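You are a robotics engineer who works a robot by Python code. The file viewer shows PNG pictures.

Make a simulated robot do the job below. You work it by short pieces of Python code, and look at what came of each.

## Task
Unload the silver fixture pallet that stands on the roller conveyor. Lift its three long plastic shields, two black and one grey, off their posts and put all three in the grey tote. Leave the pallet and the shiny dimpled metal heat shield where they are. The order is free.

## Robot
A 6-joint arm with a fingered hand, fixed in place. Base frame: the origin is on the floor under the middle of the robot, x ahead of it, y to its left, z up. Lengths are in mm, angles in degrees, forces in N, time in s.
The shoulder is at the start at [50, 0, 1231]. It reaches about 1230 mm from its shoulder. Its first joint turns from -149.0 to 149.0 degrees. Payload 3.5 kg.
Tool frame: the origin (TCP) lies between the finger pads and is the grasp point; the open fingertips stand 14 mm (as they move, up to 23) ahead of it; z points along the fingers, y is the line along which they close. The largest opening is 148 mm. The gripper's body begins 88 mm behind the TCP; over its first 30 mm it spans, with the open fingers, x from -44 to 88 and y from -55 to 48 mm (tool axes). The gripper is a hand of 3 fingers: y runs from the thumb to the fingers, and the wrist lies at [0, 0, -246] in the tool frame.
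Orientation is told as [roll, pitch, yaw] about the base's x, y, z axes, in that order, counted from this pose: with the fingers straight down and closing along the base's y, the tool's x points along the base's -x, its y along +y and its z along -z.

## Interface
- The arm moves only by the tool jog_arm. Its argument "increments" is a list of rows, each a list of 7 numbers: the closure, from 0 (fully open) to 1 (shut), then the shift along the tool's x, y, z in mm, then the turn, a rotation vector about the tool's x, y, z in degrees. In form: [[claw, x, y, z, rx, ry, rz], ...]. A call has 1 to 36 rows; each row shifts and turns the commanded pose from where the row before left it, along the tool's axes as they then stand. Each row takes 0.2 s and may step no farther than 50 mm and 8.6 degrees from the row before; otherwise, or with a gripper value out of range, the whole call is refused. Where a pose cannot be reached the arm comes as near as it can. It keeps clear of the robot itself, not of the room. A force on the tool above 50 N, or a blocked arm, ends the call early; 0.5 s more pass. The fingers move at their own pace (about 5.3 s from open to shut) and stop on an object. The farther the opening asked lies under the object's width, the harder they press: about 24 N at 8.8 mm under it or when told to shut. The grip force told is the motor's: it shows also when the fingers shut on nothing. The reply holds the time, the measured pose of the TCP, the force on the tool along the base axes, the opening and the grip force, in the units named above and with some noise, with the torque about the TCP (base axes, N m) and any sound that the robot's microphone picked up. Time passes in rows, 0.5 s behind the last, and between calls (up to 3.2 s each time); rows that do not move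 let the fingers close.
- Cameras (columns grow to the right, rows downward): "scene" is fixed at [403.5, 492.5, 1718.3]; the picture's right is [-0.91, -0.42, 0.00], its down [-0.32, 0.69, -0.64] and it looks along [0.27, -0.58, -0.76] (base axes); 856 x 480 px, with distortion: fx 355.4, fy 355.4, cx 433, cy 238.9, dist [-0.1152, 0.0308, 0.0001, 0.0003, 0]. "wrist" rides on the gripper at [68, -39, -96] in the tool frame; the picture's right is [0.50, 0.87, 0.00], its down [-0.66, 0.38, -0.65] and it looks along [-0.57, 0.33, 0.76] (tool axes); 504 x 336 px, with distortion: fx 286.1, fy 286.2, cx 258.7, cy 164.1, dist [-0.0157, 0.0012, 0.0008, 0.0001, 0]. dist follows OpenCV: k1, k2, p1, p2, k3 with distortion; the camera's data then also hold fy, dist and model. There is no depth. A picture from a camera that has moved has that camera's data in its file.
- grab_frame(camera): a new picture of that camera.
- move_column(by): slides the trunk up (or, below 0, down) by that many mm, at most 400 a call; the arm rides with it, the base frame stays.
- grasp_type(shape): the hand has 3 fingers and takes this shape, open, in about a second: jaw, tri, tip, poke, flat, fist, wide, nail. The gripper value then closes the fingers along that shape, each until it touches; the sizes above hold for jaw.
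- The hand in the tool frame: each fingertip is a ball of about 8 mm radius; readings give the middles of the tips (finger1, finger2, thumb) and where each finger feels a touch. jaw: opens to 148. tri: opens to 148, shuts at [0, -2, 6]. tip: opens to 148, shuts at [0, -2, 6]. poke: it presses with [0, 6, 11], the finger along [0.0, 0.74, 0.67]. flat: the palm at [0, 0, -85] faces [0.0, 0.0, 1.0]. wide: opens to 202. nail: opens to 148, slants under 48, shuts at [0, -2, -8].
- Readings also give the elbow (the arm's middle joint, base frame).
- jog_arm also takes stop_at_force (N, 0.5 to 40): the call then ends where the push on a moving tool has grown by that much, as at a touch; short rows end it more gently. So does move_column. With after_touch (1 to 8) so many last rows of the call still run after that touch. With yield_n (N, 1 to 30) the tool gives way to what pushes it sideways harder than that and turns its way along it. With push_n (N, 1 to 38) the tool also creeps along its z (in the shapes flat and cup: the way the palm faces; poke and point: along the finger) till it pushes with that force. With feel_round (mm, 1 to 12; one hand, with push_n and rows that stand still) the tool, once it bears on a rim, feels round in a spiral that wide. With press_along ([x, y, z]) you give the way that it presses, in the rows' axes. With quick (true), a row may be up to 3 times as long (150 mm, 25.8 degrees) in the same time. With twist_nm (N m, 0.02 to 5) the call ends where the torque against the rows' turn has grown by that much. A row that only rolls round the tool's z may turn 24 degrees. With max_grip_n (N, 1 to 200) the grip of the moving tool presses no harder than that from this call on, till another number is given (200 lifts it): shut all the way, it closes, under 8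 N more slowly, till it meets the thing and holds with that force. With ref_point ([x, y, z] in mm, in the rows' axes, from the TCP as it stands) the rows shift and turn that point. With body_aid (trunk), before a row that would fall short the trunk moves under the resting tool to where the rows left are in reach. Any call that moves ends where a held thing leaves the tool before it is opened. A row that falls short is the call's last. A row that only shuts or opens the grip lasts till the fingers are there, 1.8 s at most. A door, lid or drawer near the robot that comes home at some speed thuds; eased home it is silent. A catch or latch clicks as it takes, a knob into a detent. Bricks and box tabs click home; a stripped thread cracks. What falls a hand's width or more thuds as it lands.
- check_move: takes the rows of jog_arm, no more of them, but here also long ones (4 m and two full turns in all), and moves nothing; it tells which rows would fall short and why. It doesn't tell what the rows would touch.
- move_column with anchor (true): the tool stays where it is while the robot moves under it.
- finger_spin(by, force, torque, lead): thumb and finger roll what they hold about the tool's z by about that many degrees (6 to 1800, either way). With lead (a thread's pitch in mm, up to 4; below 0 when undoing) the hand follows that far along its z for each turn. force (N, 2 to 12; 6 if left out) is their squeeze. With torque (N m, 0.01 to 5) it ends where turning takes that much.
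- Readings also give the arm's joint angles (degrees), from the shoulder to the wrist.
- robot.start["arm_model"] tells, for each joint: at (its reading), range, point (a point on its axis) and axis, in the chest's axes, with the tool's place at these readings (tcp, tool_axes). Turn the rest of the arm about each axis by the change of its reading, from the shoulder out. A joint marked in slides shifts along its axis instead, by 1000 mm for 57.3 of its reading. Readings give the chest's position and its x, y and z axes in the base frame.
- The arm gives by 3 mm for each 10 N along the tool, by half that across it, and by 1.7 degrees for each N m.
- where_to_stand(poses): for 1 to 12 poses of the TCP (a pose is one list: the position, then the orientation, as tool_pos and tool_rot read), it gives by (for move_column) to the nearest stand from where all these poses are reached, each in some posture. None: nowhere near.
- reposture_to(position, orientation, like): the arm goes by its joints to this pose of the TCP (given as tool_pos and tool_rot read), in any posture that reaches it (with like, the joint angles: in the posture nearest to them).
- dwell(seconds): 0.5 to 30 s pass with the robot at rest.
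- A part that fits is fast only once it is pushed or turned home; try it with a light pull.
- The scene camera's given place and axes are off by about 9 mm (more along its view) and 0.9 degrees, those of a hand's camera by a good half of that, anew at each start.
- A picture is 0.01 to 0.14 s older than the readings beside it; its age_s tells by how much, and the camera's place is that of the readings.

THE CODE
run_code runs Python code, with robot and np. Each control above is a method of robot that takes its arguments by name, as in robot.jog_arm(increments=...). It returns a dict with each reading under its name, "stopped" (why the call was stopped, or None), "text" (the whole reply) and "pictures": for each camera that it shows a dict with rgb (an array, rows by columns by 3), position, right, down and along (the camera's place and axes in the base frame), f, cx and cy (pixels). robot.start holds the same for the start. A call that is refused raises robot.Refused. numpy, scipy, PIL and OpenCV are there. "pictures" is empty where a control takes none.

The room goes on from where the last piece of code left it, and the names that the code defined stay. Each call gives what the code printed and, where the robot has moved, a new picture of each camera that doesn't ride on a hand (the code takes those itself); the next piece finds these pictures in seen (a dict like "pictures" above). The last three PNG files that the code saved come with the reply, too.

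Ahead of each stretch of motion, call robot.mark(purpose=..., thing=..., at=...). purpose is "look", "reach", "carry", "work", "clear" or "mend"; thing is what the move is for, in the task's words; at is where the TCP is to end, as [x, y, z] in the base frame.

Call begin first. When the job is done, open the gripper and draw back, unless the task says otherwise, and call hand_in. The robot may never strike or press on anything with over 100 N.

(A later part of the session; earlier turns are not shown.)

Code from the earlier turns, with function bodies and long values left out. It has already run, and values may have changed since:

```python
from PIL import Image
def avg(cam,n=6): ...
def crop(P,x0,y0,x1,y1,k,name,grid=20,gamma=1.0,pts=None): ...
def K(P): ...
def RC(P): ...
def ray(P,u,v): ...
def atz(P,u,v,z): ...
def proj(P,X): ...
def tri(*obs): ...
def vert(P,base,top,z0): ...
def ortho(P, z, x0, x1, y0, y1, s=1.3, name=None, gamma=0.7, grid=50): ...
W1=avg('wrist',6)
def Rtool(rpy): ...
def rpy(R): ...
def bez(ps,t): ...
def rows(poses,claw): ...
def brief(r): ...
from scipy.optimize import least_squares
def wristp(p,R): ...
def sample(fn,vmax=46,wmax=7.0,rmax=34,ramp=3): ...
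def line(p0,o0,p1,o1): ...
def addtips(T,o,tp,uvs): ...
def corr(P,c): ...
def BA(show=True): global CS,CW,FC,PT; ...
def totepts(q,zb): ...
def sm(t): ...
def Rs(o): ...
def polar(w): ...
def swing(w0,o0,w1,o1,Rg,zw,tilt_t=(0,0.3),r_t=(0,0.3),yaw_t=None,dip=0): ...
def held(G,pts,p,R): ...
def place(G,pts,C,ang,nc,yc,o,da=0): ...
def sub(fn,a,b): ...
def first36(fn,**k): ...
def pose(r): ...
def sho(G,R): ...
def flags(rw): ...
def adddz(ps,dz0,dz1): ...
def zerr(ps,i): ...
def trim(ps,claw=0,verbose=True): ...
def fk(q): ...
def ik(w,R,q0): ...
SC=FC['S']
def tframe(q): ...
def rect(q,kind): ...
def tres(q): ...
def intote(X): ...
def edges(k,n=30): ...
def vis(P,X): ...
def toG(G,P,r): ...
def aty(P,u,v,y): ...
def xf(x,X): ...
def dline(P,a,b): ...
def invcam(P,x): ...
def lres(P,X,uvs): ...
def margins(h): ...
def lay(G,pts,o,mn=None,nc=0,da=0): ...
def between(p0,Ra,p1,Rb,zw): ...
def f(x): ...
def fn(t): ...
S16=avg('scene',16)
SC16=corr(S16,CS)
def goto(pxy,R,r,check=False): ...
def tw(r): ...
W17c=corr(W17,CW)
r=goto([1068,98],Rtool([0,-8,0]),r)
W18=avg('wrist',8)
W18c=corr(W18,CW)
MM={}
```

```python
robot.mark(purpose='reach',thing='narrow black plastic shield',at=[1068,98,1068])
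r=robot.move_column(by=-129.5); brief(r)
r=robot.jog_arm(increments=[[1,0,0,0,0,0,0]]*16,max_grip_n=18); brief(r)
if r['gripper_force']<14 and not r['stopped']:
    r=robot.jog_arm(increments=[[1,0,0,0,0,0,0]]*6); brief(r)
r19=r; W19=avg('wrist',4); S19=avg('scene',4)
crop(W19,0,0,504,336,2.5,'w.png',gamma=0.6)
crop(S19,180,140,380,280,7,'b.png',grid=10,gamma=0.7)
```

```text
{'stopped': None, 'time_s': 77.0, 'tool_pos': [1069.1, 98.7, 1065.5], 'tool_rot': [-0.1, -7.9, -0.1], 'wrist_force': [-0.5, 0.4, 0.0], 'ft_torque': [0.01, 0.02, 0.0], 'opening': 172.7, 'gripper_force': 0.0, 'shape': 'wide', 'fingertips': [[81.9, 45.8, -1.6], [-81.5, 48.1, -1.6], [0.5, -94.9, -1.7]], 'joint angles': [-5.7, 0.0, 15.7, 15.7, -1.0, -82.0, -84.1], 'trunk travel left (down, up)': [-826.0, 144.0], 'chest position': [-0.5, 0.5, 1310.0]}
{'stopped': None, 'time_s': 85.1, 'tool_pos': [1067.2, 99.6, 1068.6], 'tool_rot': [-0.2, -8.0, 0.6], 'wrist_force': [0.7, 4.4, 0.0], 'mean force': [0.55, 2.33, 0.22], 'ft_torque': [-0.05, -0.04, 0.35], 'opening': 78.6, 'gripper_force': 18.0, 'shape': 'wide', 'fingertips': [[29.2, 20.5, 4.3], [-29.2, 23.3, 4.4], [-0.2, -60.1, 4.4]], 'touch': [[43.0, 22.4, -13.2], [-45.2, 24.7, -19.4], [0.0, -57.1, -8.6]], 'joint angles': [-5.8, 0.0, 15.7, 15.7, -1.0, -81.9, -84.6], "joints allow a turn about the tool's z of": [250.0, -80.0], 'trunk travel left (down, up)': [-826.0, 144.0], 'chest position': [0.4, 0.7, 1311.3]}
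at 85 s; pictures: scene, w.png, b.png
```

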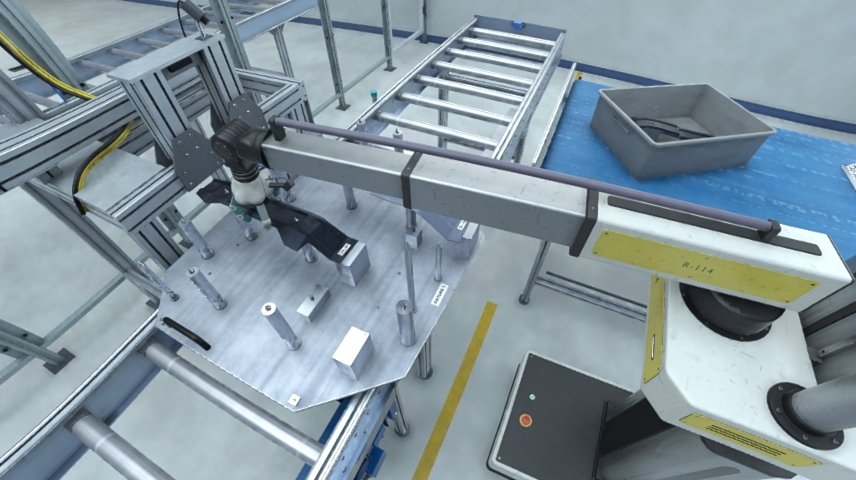

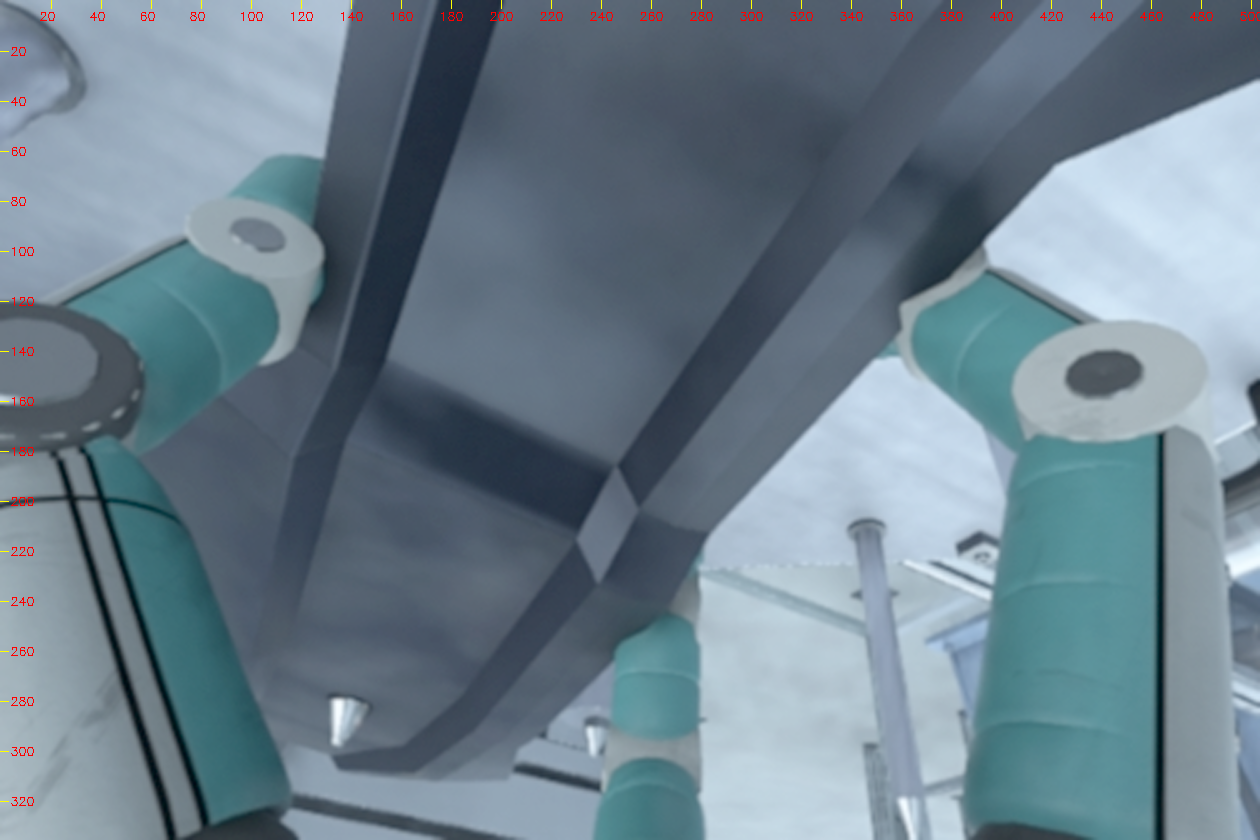

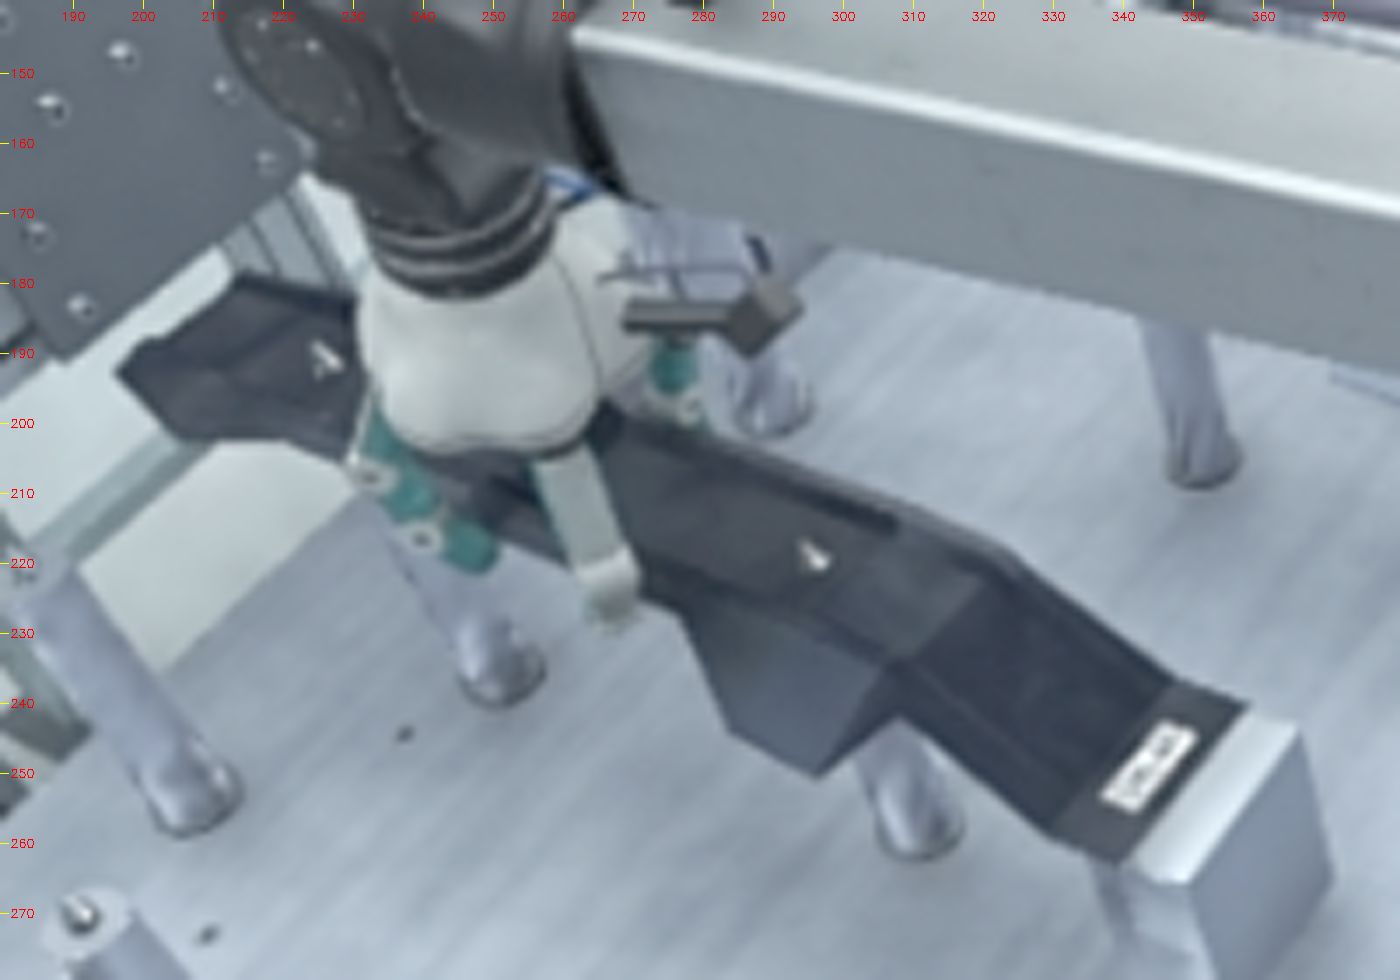

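```python
G3=dict(p=np.array([1068,99.2,1067.5]),R=Rtool([-0.2,-8,0.5]))
robot.mark(purpose='carry',thing='narrow black plastic shield',at=[1068,99,1208])
r=robot.move_column(by=22,stop_at_force=15); brief(r)
if not r['stopped'] and r['gripper_force']>10:
    r=robot.move_column(by=118); brief(r)
r20=r; W20=avg('wrist',4); S20=avg('scene',6)
MID=np.array([[830,22,999],[829,108,1000],[859,106,1000],[921,149,1044],[958,147,1050],[999,120,1067],[1081,123,1077],[1094,123,1086],[1227,143,1088],[1296,119,1079],[1334,112,1048],[1334,45,1048],[1300,53,1079],[1178,26,1076],[1094,12,1071],[1082,44,1073],[915,38,1065]],float)
crop(W20,0,0,504,336,3,'w.png',gamma=0.6,pts=vis(corr(W20,CW),held(G3,MID,*pose(r))))
crop(S20,150,100,380,260,6,'b.png',grid=10,gamma=0.7,pts=proj(SC,held(G3,MID,*pose(r))))
```

```text
{'stopped': 'the held thing left the tool; the commanded pose is now the measured one', 'time_s': 87.2, 'tool_pos': [1067.3, 96.3, 1086.7], 'tool_rot': [-0.2, -8.0, -0.1], 'wrist_force': [-0.3, 1.5, 0.6], 'ft_torque': [0.01, -0.03, -0.01], 'opening': 27.1, 'gripper_force': 17.9, 'shape': 'wide', 'fingertips': [[4.5, 1.2, -3.1], [-7.1, 2.0, -2.7], [0.2, -13.2, -1.0]], 'joint angles': [-5.6, 0.0, 15.7, 15.7, -1.0, -82.0, -84.2], 'trunk travel left (down, up)': [-845.0, 125.0], 'chest position': [0.0, 0.3, 1329.3]}
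at 88 s; pictures: scene, w.png, b.png
```

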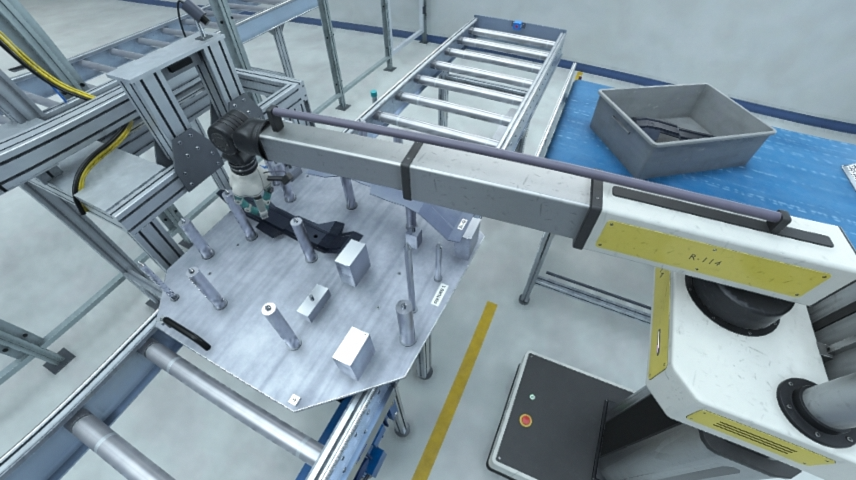

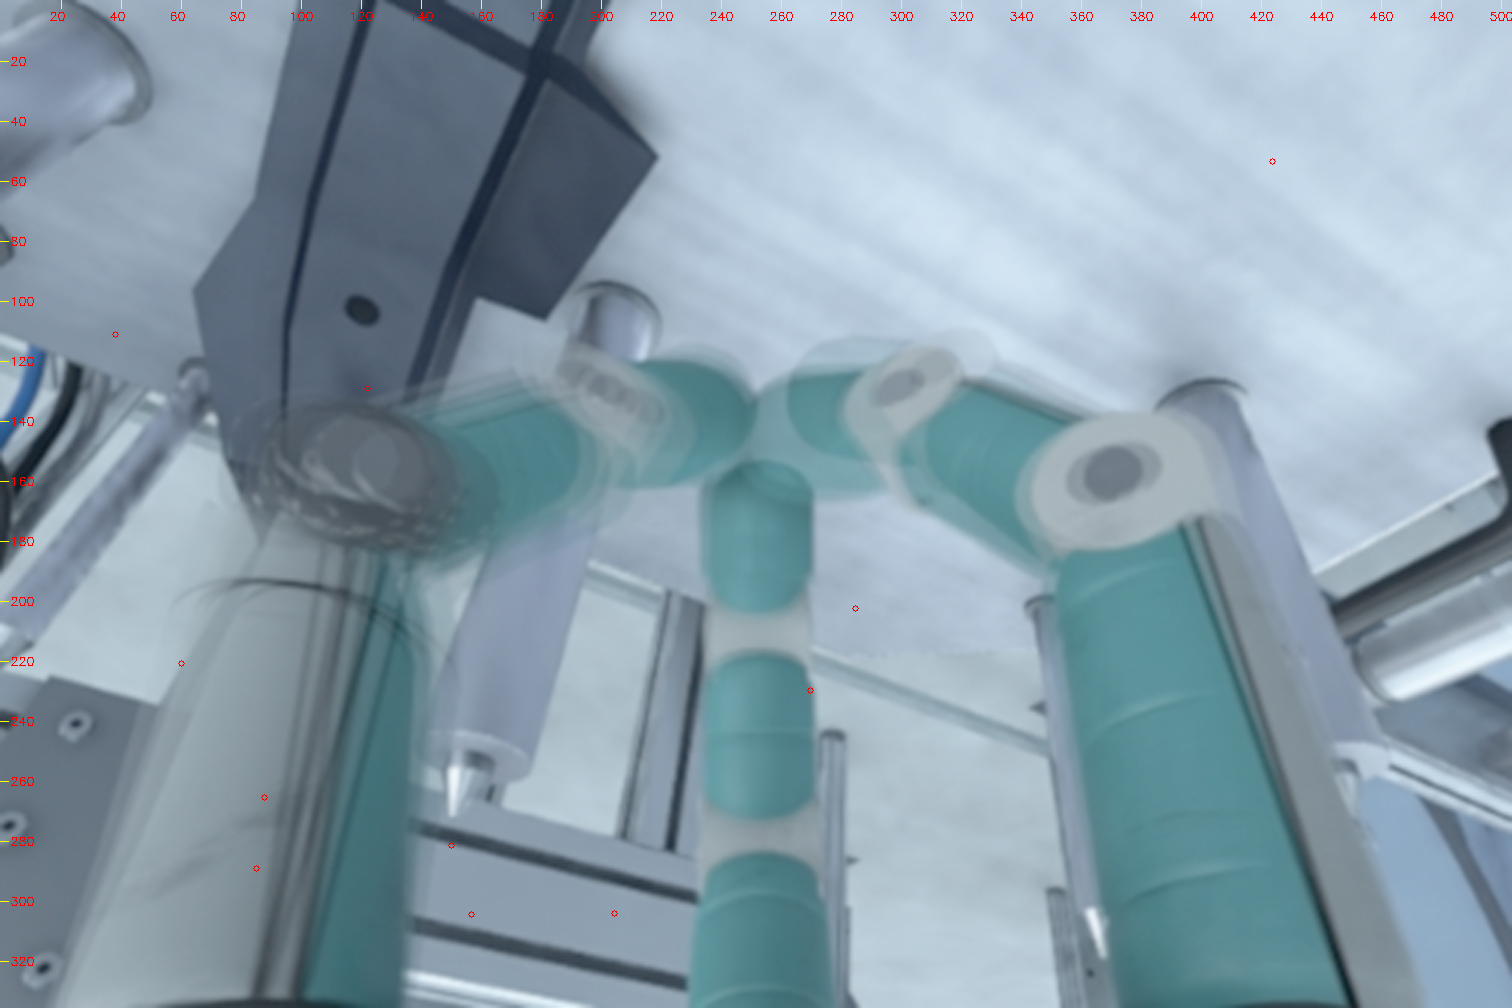

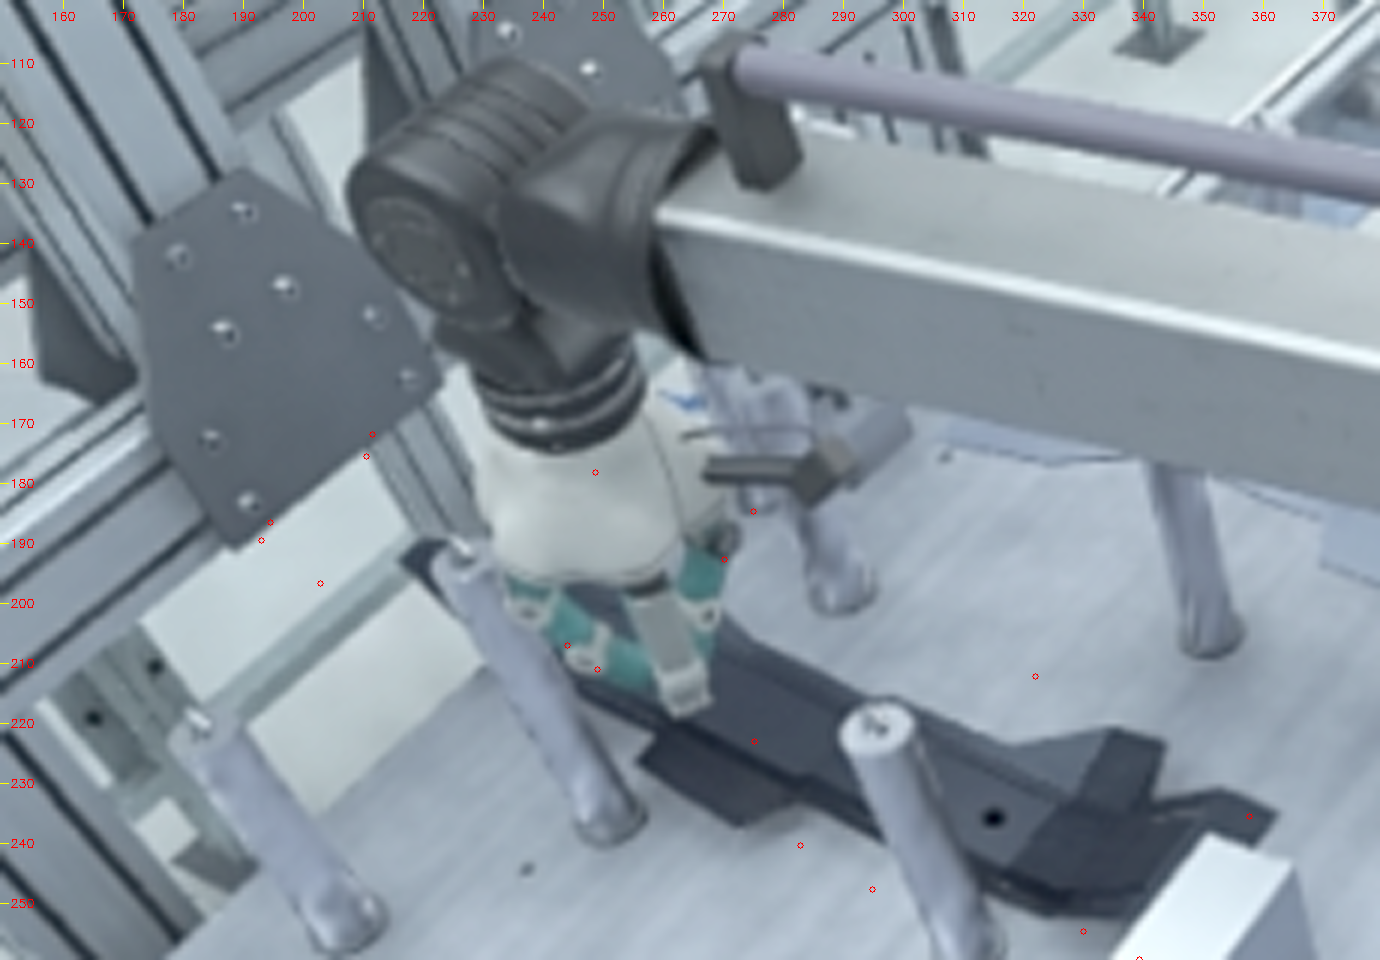

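```python
print(r['text'])
W21=avg('wrist',6); S21=avg('scene',12); W21c=corr(W21,CW)
crop(W21,0,0,504,336,3,'w.png',gamma=0.6)
cm=np.array([1070,82,1070.])
def xm(x,X): return (np.array(X,float)-cm)@Rs(x[3:6]).T+x[:3]
obm=[(W21c,(1094,12,1071),(219,52),.6),(W21c,(1178,26,1076),(182,106),.4),(W21c,(1203,85,1085),(120,103),.6),(W21c,(1227,143,1088),(64,97),.6),
(SC,(1094,12,1071),(272.5,237.5),1),(SC,(1178,26,1076),(255.5,226.5),1),(SC,(975,74,1061),(315,236),1),(SC,(921,149,1044),(343.5,223.5),1),(SC,(958,147,1050),(335,221),1),(SC,(829,108,1000),(362,234.5),1),(SC,(1334,45,1048),(216,193),.3)]
so=least_squares(lambda x:np.concatenate([(proj(P,xm(x,X))[0]-uv)*w for P,X,uv,w in obm]),[1070,0,915,180,5,0]); XM=so.x; print(XM,so.fun.round(1)); print(xm(XM,MID))
crop(S21,200,160,380,275,9,'b.png',grid=10,gamma=0.6,pts=proj(SC,xm(XM,MID)))
d=np.abs(S21['rgb'].astype(int)-S16['rgb'].astype(int)).clip(0,60)*4; Image.fromarray(d.astype(np.uint8)).resize((1712,960)).save('a.png')
```

```text
time_s: 87.2
tool_pos: [1067.3, 96.3, 1086.7]
tool_rot: [-0.2, -8.0, -0.1]
wrist_force: [-0.3, 1.5, 0.6]
ft_torque: [0.01, -0.03, -0.01]
opening: 27.1
gripper_force: 17.9
shape: wide
fingertips: [[4.5, 1.2, -3.1], [-7.1, 2.0, -2.7], [0.2, -13.2, -1.0]]
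joint angles: [-5.6, 0.0, 15.7, 15.7, -1.0, -82.0, -84.2]
elbow: [937.4, 87.3, 1329.1]
trunk travel left (down, up): [-845.0, 125.0]
chest position: [0.0, 0.3, 1329.3]
chest axes: [[1.0, -0.0001, 0.0], [0.0001, 1.0, 0.0], [0.0, 0.0, 1.0]]
stopped: the held thing left the tool; the commanded pose is now the measured one
[1102.1    1.9  916.3  177.1   -7.8    1.2] [ 0.2 -0.6 -1.7  1.4  0.8 -0.9  0.1 -0.6 -0.5  0.7 -1.9 -1.2  1.   0.6
  0.4 -1.1 -1.5 -1.5  0.6  1.3  0.2  1.3]
[[ 853.8   60.1  950.8]
 [ 854.2  -25.9  954. ]
 [ 883.9  -23.2  958. ]
 [ 951.9  -67.   925.1]
 [ 989.4  -64.5  924.1]
 [1031.9  -37.4  911.5]
 [1114.6  -39.2  913. ]
 [1128.7  -39.3  905.8]
 [1261.   -56.6  923. ]
 [1327.7  -30.7  940.1]
 [1361.   -21.4  975.6]
 [1360.    45.5  972.3]
 [1330.7   35.3  937.3]
 [1209.1   59.8  922.3]
 [1125.    72.2  915.1]
 [1113.9   39.9  913.1]
 [ 947.3   42.7  897.9]]
at 88 s; pictures: w.png, b.png, a.png
```

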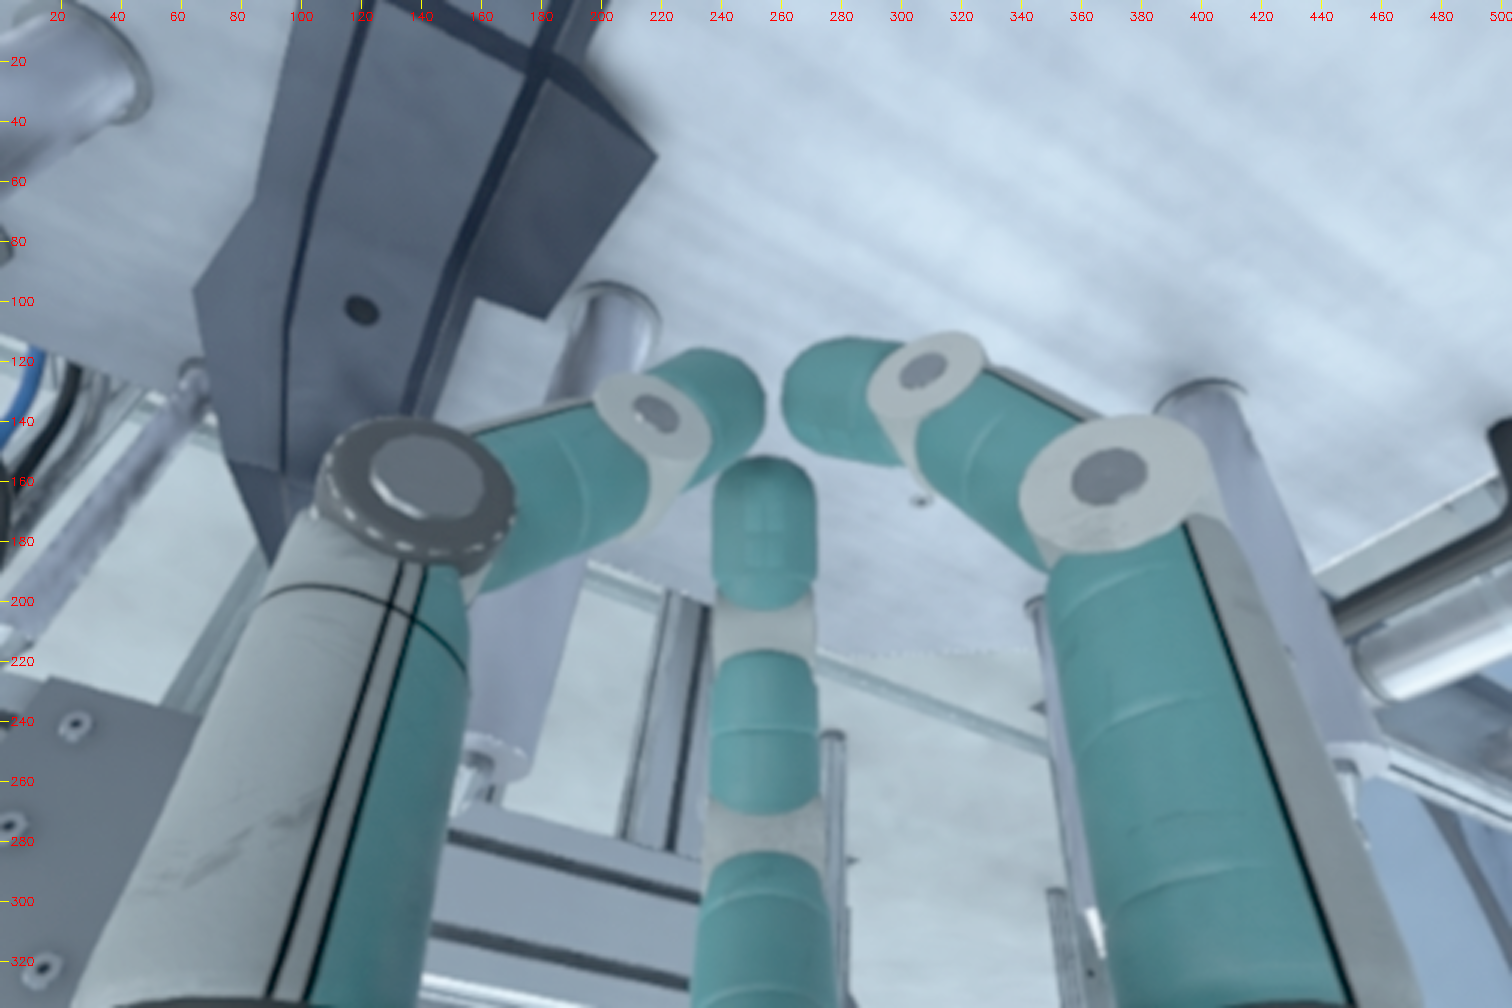

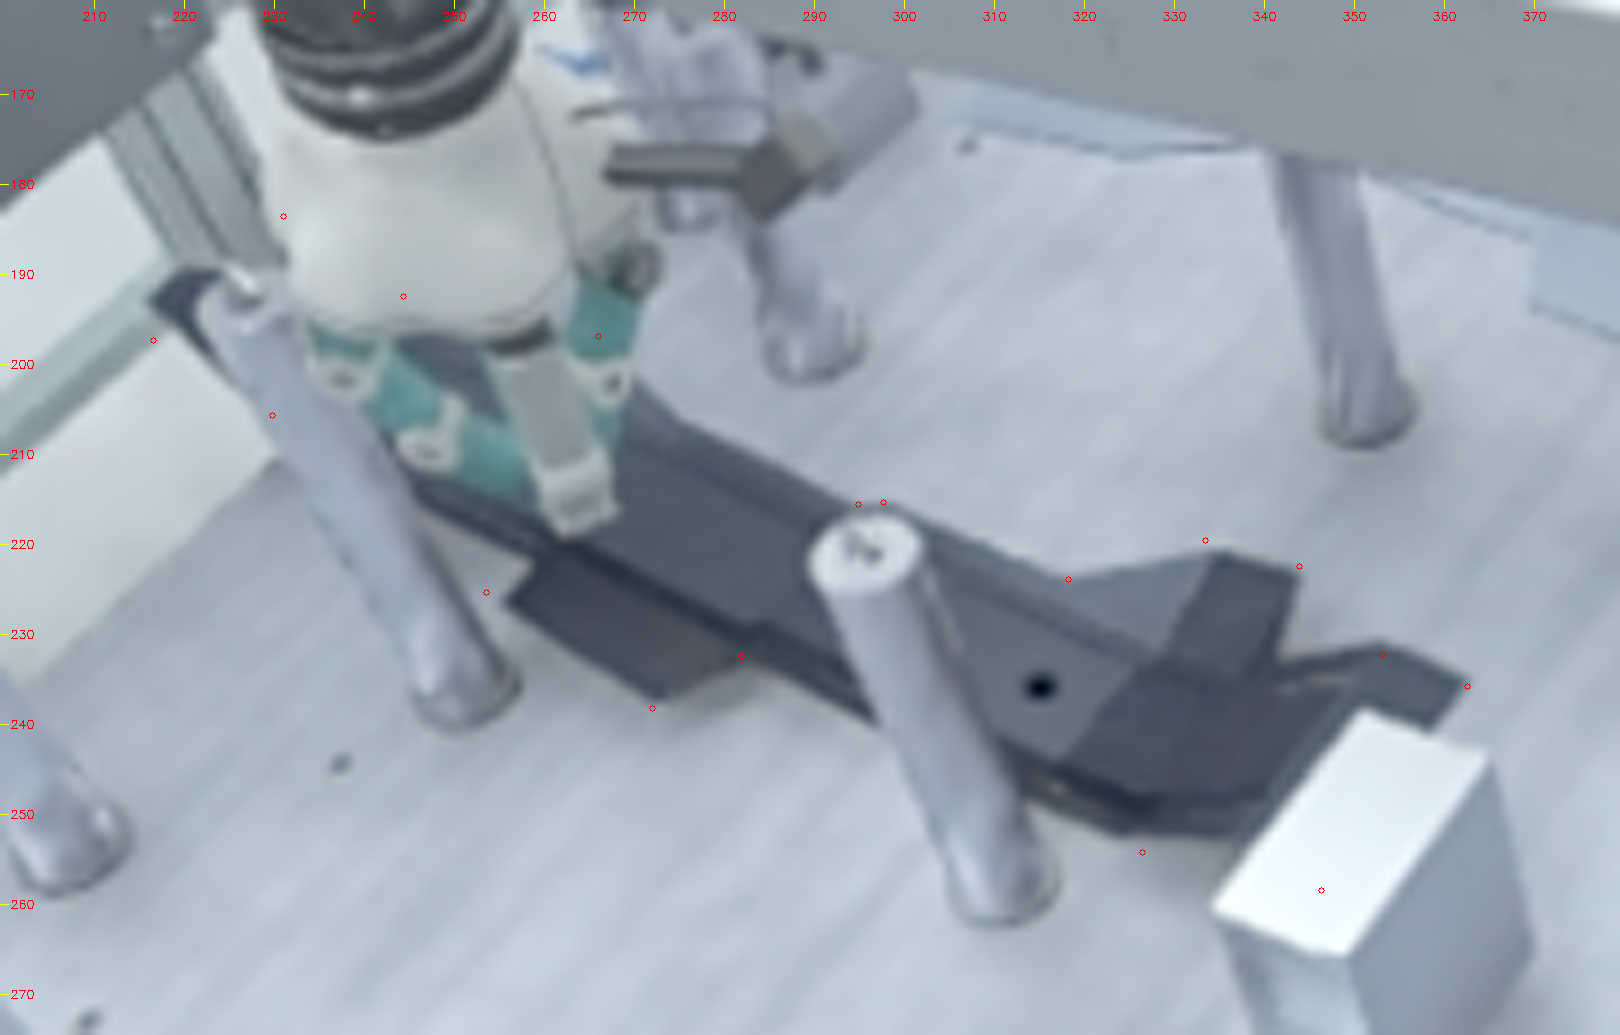

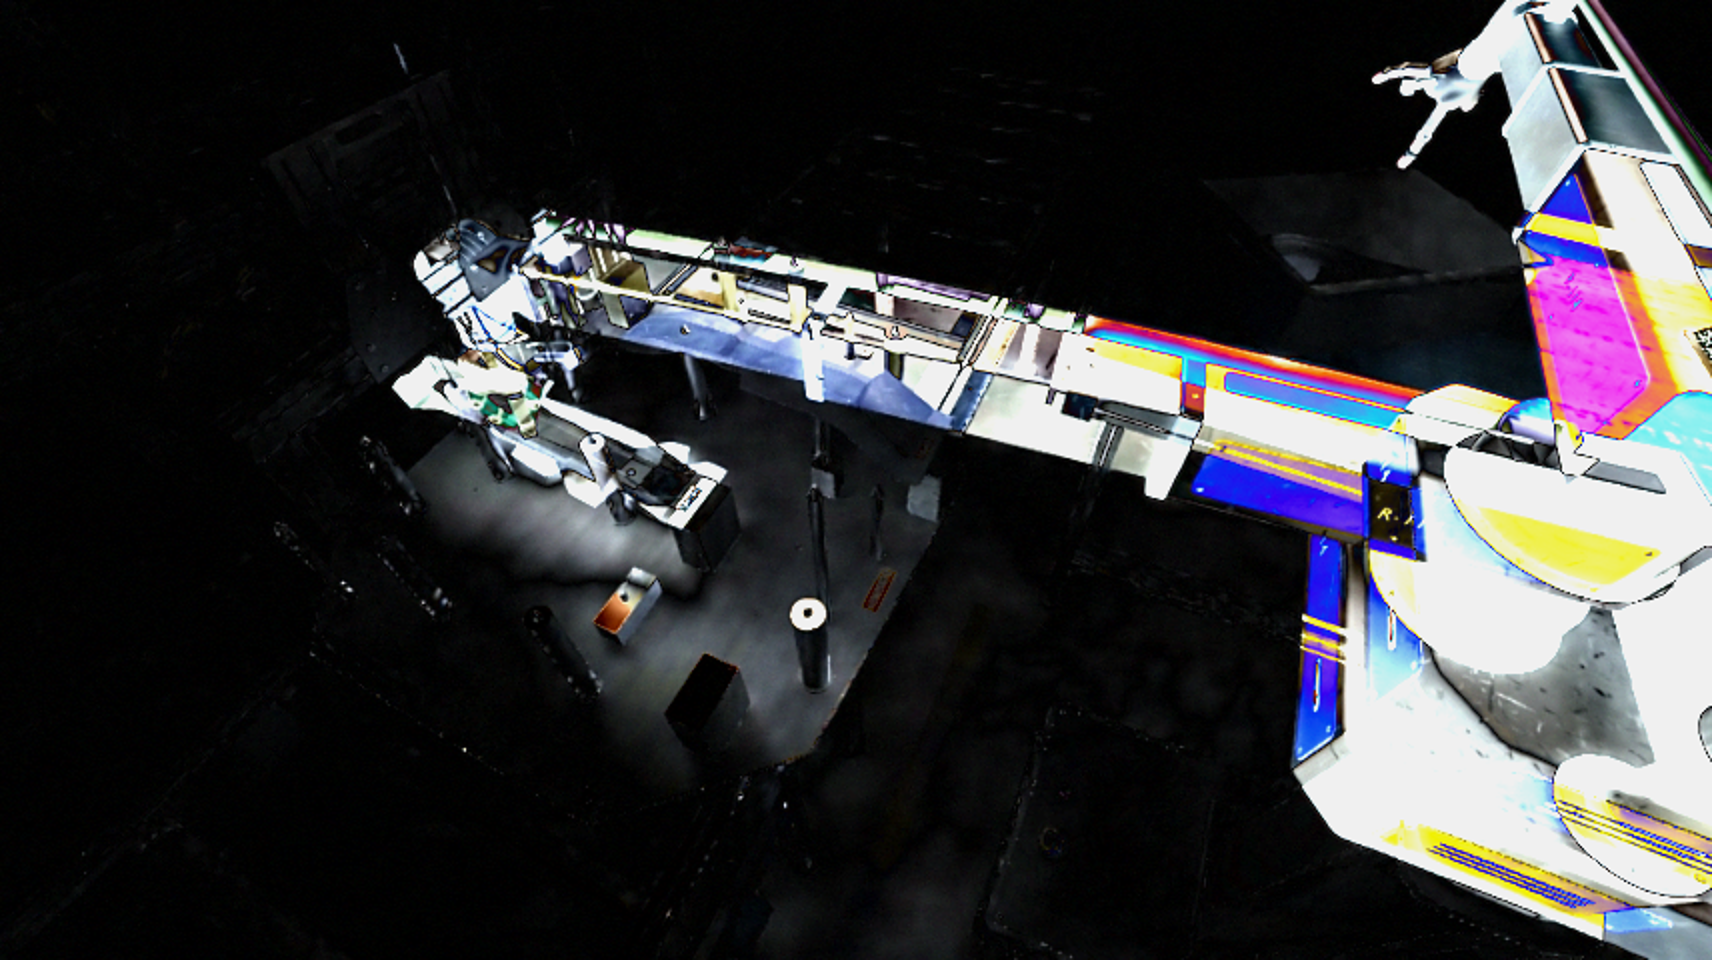

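```python
def raydist(P,uv,a,b):
    o,d=ray(P,*uv); e=(b-a)/np.linalg.norm(b-a); n=np.cross(d,e); n/=np.linalg.norm(n)
    s=np.linalg.lstsq(np.c_[d,-e,n],a-o,rcond=None)[0]; return round(float((o-a)@n),1),round(float(s[1])),n.round(2).tolist()
a=np.array([50,0,1330.]); b=wristp(*pose(r20))
for n,uvs in [('inner',[(340,131),(340,176)]),('collar1',[(417,142),(406,201)]),('middle',[(500,161),(500,224)]),('collar2',[(598,179),(576,256)]),('outer',[(680,193),(660,279)]),('housing',[(240,109),(225,155)])]:
    print(n,[raydist(SC,uv,a,b) for uv in uvs])
a=np.array([50,0,1305.]); b=np.array([939,334,1305.])
for n,uvs in [('inner',[(300,222),(300,265)]),('collar1',[(405,220),(402,282)]),('middle',[(500,226),(500,287)]),('collar2',[(598,229),(586,298)])]:
    print(n,[raydist(SC,uv,a,b) for uv in uvs])
print('post near',vert(SC,(437.5,278),(438.5,242.5),903))
print('p290',atz(W17c,302,196,903),tri((SC,275,158.5),(W17c,314,273)),atz(W21c,18,22,903))
print('thin',atz(W17c,285,235,903),atz(W21c,65,124,903),atz(W18c,104,81,903),tri((W17c,290,301),(W18c,53,147)))
print('far post',atz(W21c,204,105,903),atz(SC,251,235,903),'near post',atz(SC,310.7,257,903),atz(SC,295.7,221,1059))
print('block',[atz(SC,*uv,997) for uv in [(334,260),(351,238),(365,243),(349,265.5)]])
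Image.fromarray(np.hstack([ortho(P,913,820,1380,-140,140,1.9,None,0.6,grid=20) for P in (W21c,corr(S21,CS))])).save('a.png')
```

```text
inner [(39.8, 739, [0.06, -0.61, 0.79]), (-40.2, 723, [0.07, -0.71, 0.71])]
collar1 [(46.7, 590, [0.06, -0.6, 0.8]), (-56.5, 587, [0.07, -0.72, 0.69])]
middle [(43.9, 446, [0.06, -0.6, 0.8]), (-56.3, 421, [0.07, -0.72, 0.69])]
collar2 [(49.9, 290, [0.06, -0.59, 0.8]), (-76.4, 291, [0.07, -0.75, 0.66])]
outer [(57.8, 166, [0.06, -0.58, 0.81]), (-78.4, 157, [0.07, -0.75, 0.66])]
housing [(46.9, 971, [0.06, -0.6, 0.8]), (-50.4, 993, [0.07, -0.72, 0.69])]
inner [(28.8, 732, [0.26, -0.7, 0.66]), (-37.7, 727, [0.29, -0.77, 0.56])]
collar1 [(39.9, 568, [0.26, -0.69, 0.68]), (-53.4, 567, [0.3, -0.79, 0.54])]
middle [(38.4, 425, [0.26, -0.69, 0.67]), (-52.5, 421, [0.3, -0.79, 0.54])]
collar2 [(42.1, 277, [0.26, -0.69, 0.68]), (-62.5, 292, [0.3, -0.8, 0.52])]
post near (array([614.9, -15. , 903. ]), array([ 614.7,  -15.1, 1058. ]))
p290 [1204.   -98.9  903. ] (array([1200.6, -102.5, 1069.1]), [1.4, 1.4]) [1209.4 -111.2  903. ]
thin [1332.1  -55.2  903. ] [1332.8  -62.4  903. ] [1334.1  -57.9  903. ] (array([1333.9,  -56.1, 1053.3]), [0.4, 0.4])
far post [1202.4   84.7  903. ] [1207.2   84.4  903. ] near post [980.4  73.6 903. ] [ 978.7   73.8 1059. ]
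block [array([853.4, 103.1, 997. ]), array([853.5,  22.5, 997. ]), array([810. ,  21.6, 997. ]), array([808.7, 101.4, 997. ])]
at 88 s; pictures: a.png
```

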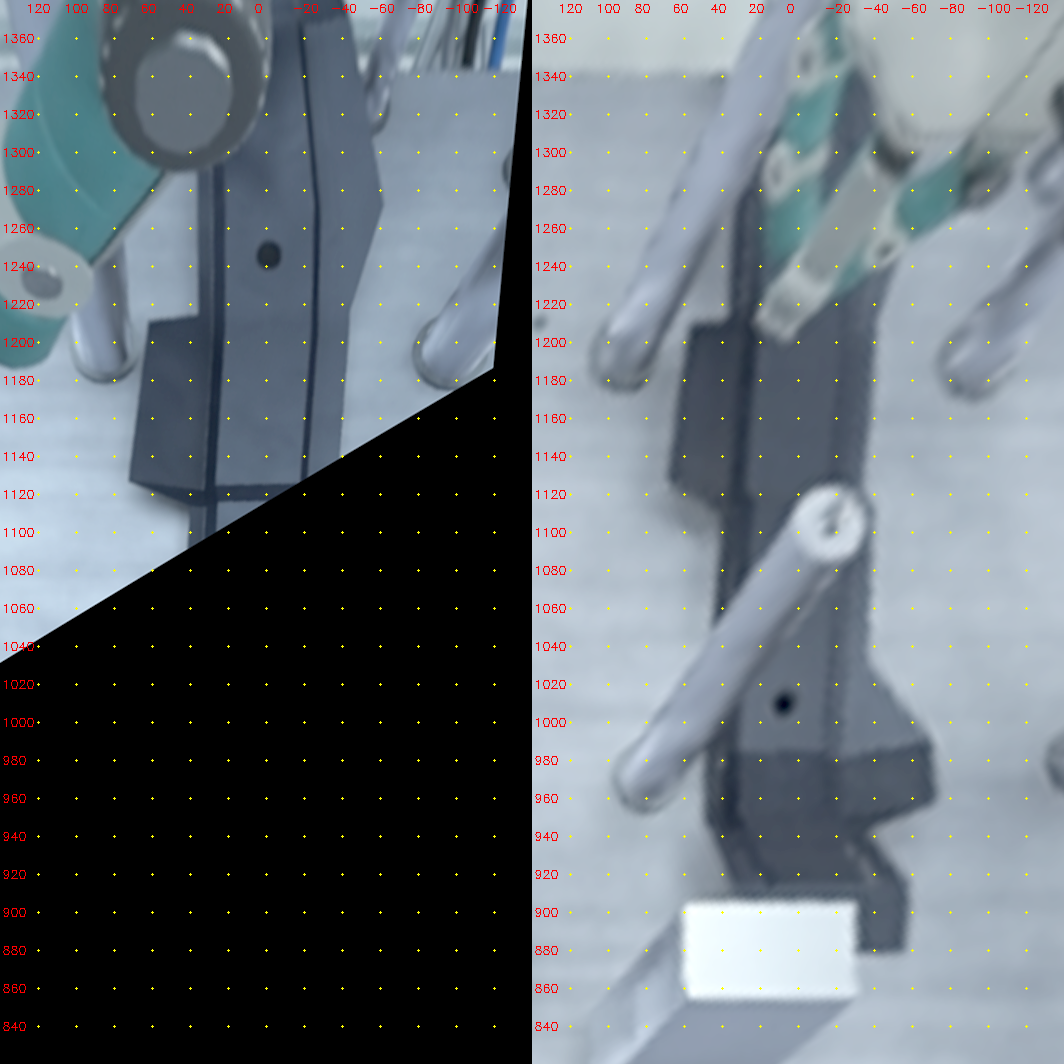

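```python
def jogto(pxy,o,claw,r,vmax=12,wmax=4,ramp=2,tail=0,**kw):
    p0,Ra=pose(r); ps=sample(between(p0,Ra,np.r_[pxy[:2],0],Rtool(o) if np.ndim(o)==1 else o,wristp(p0,Ra)[2]),vmax=vmax,wmax=wmax,ramp=ramp)
    e=zerr(ps,0) or 0; rw=rows(adddz(ps,-e,-e),claw); rw+=[[rw[-1][0],0,0,0,0,0,0]]*tail
    print('rows',len(rw),'zerr',e,flags(rw),'wrist r',round(max(polar(wristp(*q))[0] for q in ps),1))
    return robot.jog_arm(increments=rw,**kw)
robot.mark(purpose='mend',thing='narrow black plastic shield',at=[1056,46,920])
r=jogto([1056,68],[12,-3.5,0],1,r20,vmax=10,max_grip_n=5); brief(r); print(tw(r))
low=tw(r)[:,2].min()
r=robot.move_column(by=float(935-low)); brief(r); print(tw(r))
S22=avg('scene',5); W22=avg('wrist',5); r22=r
crop(W22,0,0,504,336,3,'w.png',gamma=0.6,pts=vis(corr(W22,CW),xm(XM,MID)))
crop(S22,200,150,380,275,8,'b.png',grid=10,gamma=0.6)
```

```text
rows 6 zerr 0.375 ok wrist r 991.5
{'stopped': None, 'time_s': 89.6, 'tool_pos': [1056.9, 70.0, 1089.8], 'tool_rot': [11.7, -3.7, -0.1], 'wrist_force': [0.0, 0.1, 0.3], 'ft_torque': [-0.01, -0.01, 0.02], 'opening': 0.0, 'gripper_force': 3.2, 'shape': 'wide', 'fingertips': [[6.7, 4.8, 5.9], [-8.5, 4.9, 6.4], [0.7, -5.3, 6.1]], 'joint angles': [-1.1, 0.0, 15.8, 15.8, 11.8, -86.2, -89.6], "joints allow a turn about the tool's z of": [260.0, -80.0], 'trunk travel left (down, up)': [-845.0, 125.0], 'chest position': [-0.2, 0.4, 1329.4]}
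[[1050.5   75.9 1084.6]
 [1065.7   76.1 1085.1]
 [1056.6   66.  1082.7]]
{'stopped': None, 'time_s': 91.6, 'tool_pos': [1057.4, 69.7, 940.7], 'tool_rot': [11.7, -3.7, -0.1], 'wrist_force': [0.2, -1.0, 0.0], 'ft_torque': [0.01, 0.01, 0.02], 'opening': 0.0, 'gripper_force': 2.5, 'shape': 'wide', 'fingertips': [[6.7, 4.8, 5.9], [-7.4, 5.2, 6.4], [0.9, -5.7, 5.9]], 'joint angles': [-1.1, 0.0, 15.8, 15.8, 11.8, -86.2, -89.6], 'trunk travel left (down, up)': [-698.0, 272.0], 'chest position': [0.6, -0.3, 1181.9]}
[[1051.    75.6  935.5]
 [1065.1   76.1  936. ]
 [1056.9   65.3  933.7]]
at 92 s; pictures: scene, w.png, b.png
```

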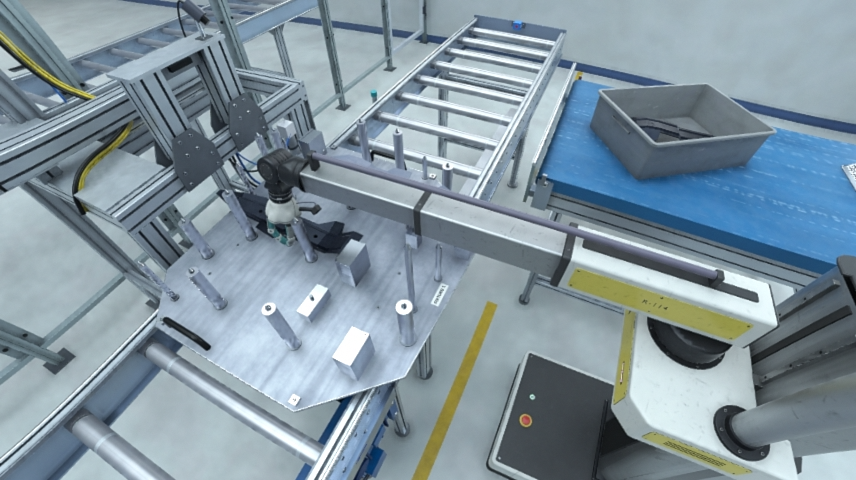

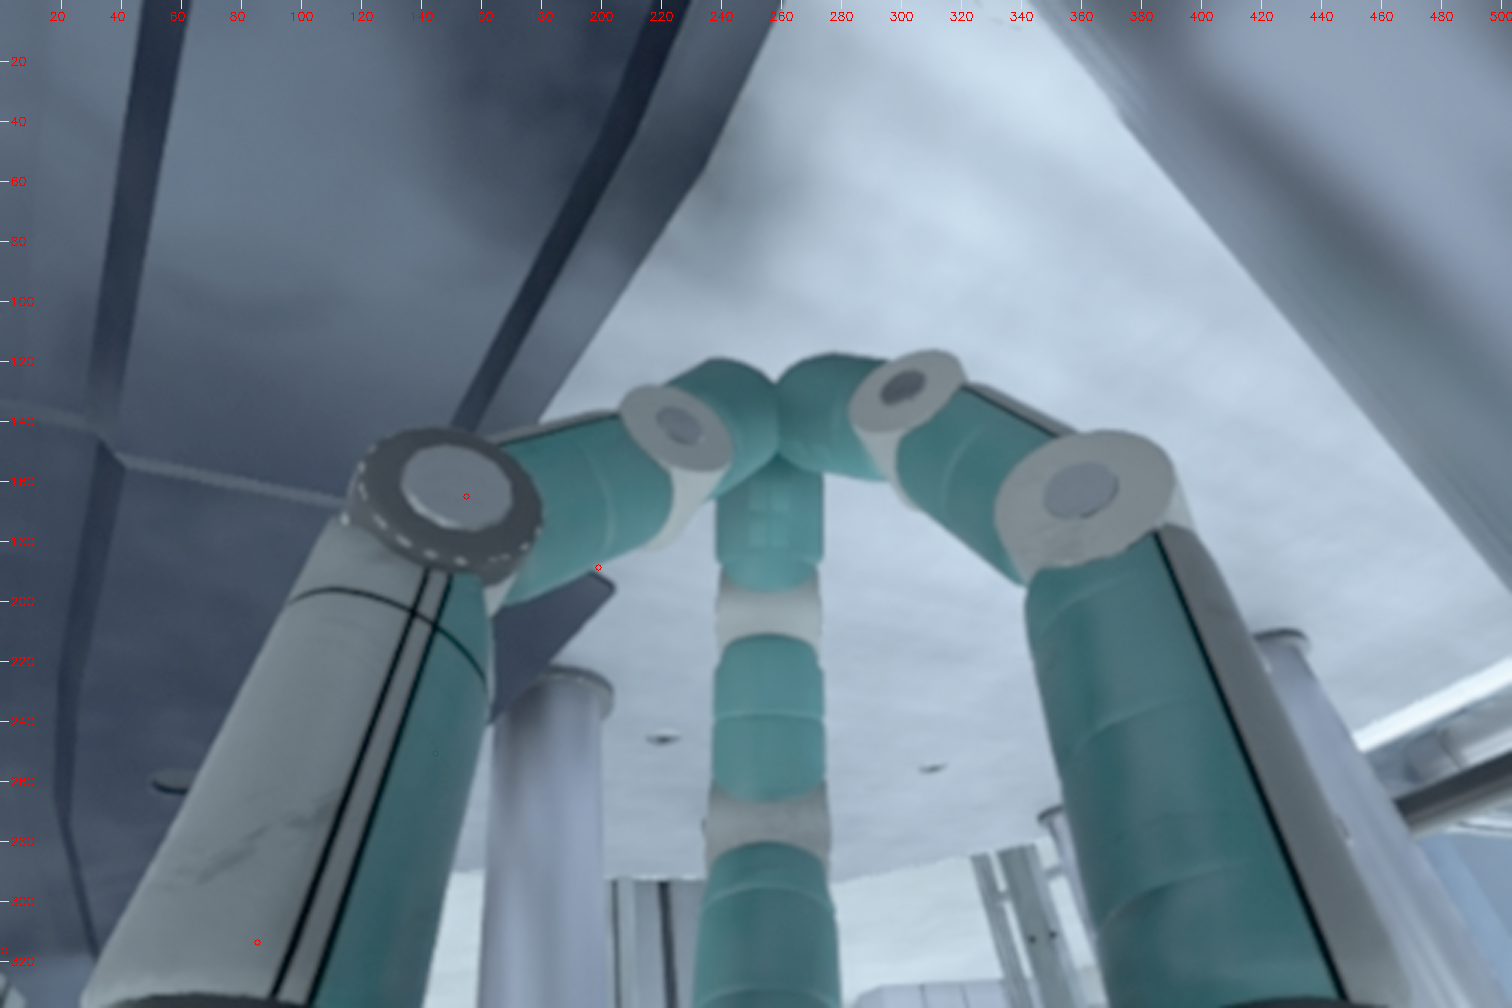

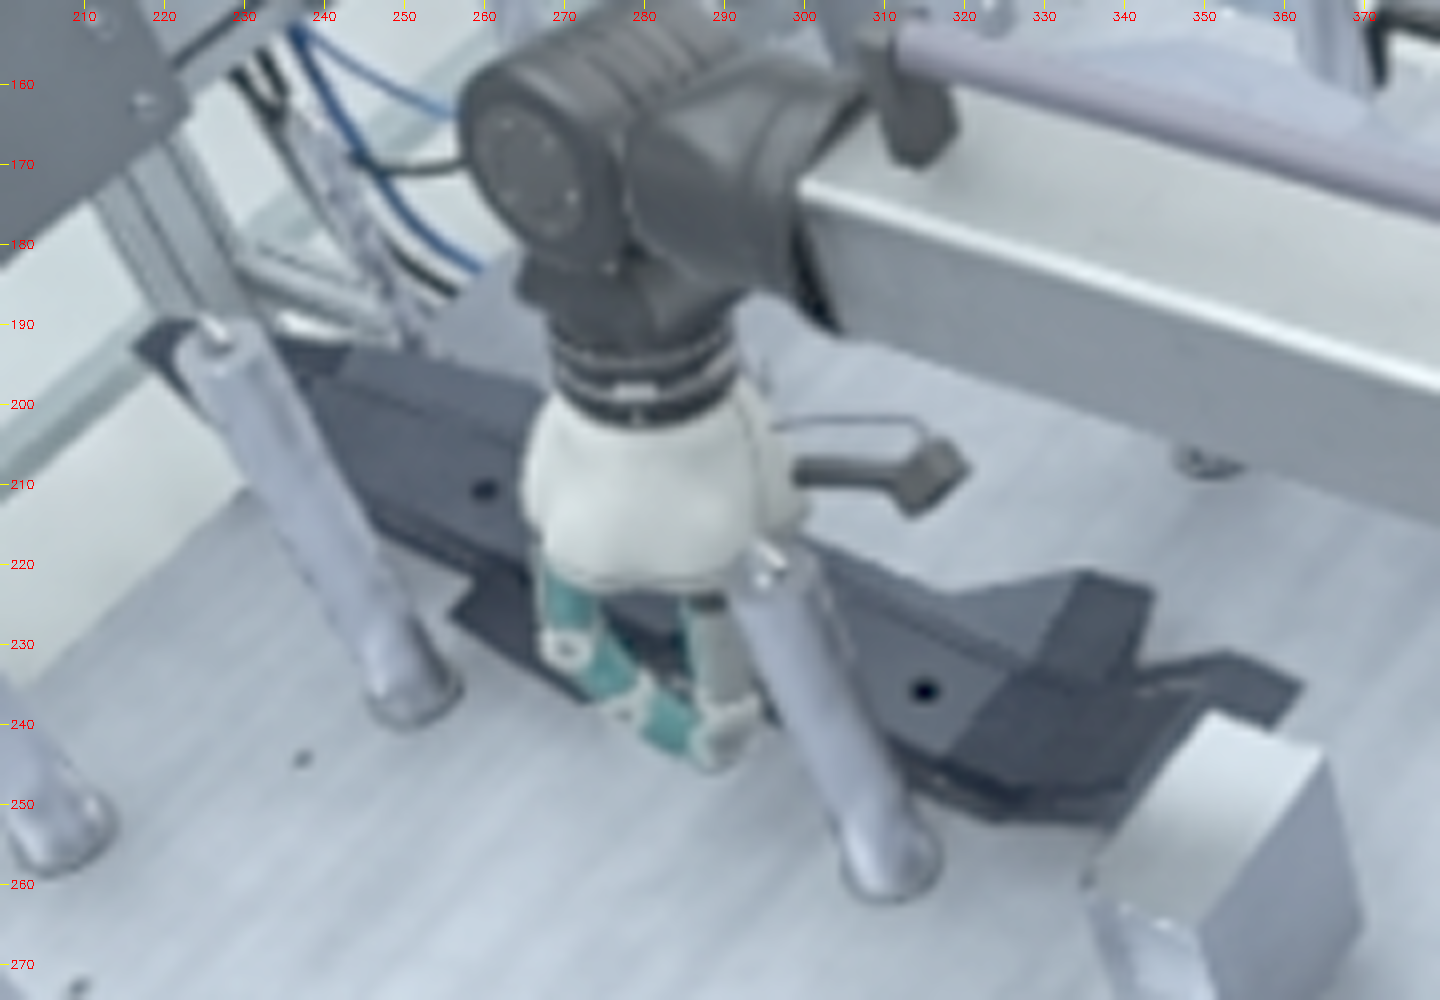

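```python
W22c=corr(W22,CW)
print('wing',tri((W22c,205,196),(W21c,219,52),(SC,272.5,237.5)),tri((W22c,205,196),(W21c,219,52)))
print('bolt',tri((W22c,220.5,246),(W21c,307,166.7),(SC,237.4,244.3)),'hole2',tri((W22c,59,260),(W21c,120.7,103),(SC,260,210.7)))
def rayplane(P,uv,Q,a,b):
    o,d=ray(P,*uv); oq,da=ray(Q,*a); n=np.cross(da,ray(Q,*b)[1]); return o+d*((oq-o)@n)/(d@n)
for uv in [(260,0),(235,55),(179,140)]: print('+y edge',rayplane(W22c,uv,SC,(285,234.3),(313,247.7)))
g=S21['rgb'].astype(float).mean(2)
for x in (286,290,294,315,319,322): print(x,[(y,int(g[y,x])) for y in range(int(234.3+(x-285)*.478)-3,int(234.3+(x-285)*.478)+5)])
print('-y ridge',[rayplane(W22c,uv,SC,(305,222.3),(322,231)) for uv in [(54,0),(34,140)]])
```

```text
wing (array([1120.2,   73. ,  923.3]), [1.1, 1.7, 1.4]) (array([1120.2,   72.8,  924.4]), [1.2, 1.2])
bolt (array([1170.2,  155.2,  951. ]), [49.8, 50.9, 2.9]) hole2 (array([1233.2,    2.5,  924.7]), [0.4, 0.8, 0.7])
+y edge [1006.4   47.6  914.7]
+y edge [1028.6   48.3  918.4]
+y edge [1085.2   44.5  917. ]
286 [(231, 27), (232, 29), (233, 30), (234, 42), (235, 81), (236, 112), (237, 119), (238, 127)]
290 [(233, 30), (234, 33), (235, 32), (236, 42), (237, 87), (238, 118), (239, 123), (240, 129)]
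294 [(235, 34), (236, 44), (237, 36), (238, 39), (239, 91), (240, 141), (241, 146), (242, 147)]
315 [(245, 30), (246, 36), (247, 36), (248, 36), (249, 68), (250, 113), (251, 119), (252, 111)]
319 [(247, 22), (248, 33), (249, 39), (250, 45), (251, 90), (252, 136), (253, 143), (254, 146)]
322 [(248, 19), (249, 27), (250, 36), (251, 38), (252, 79), (253, 132), (254, 146), (255, 147)]
-y ridge [array([1033. ,  -12.6,  927.4]), array([1088.2,  -13.3,  936.6])]
at 92 s; pictures: none, as the robot has not moved
```

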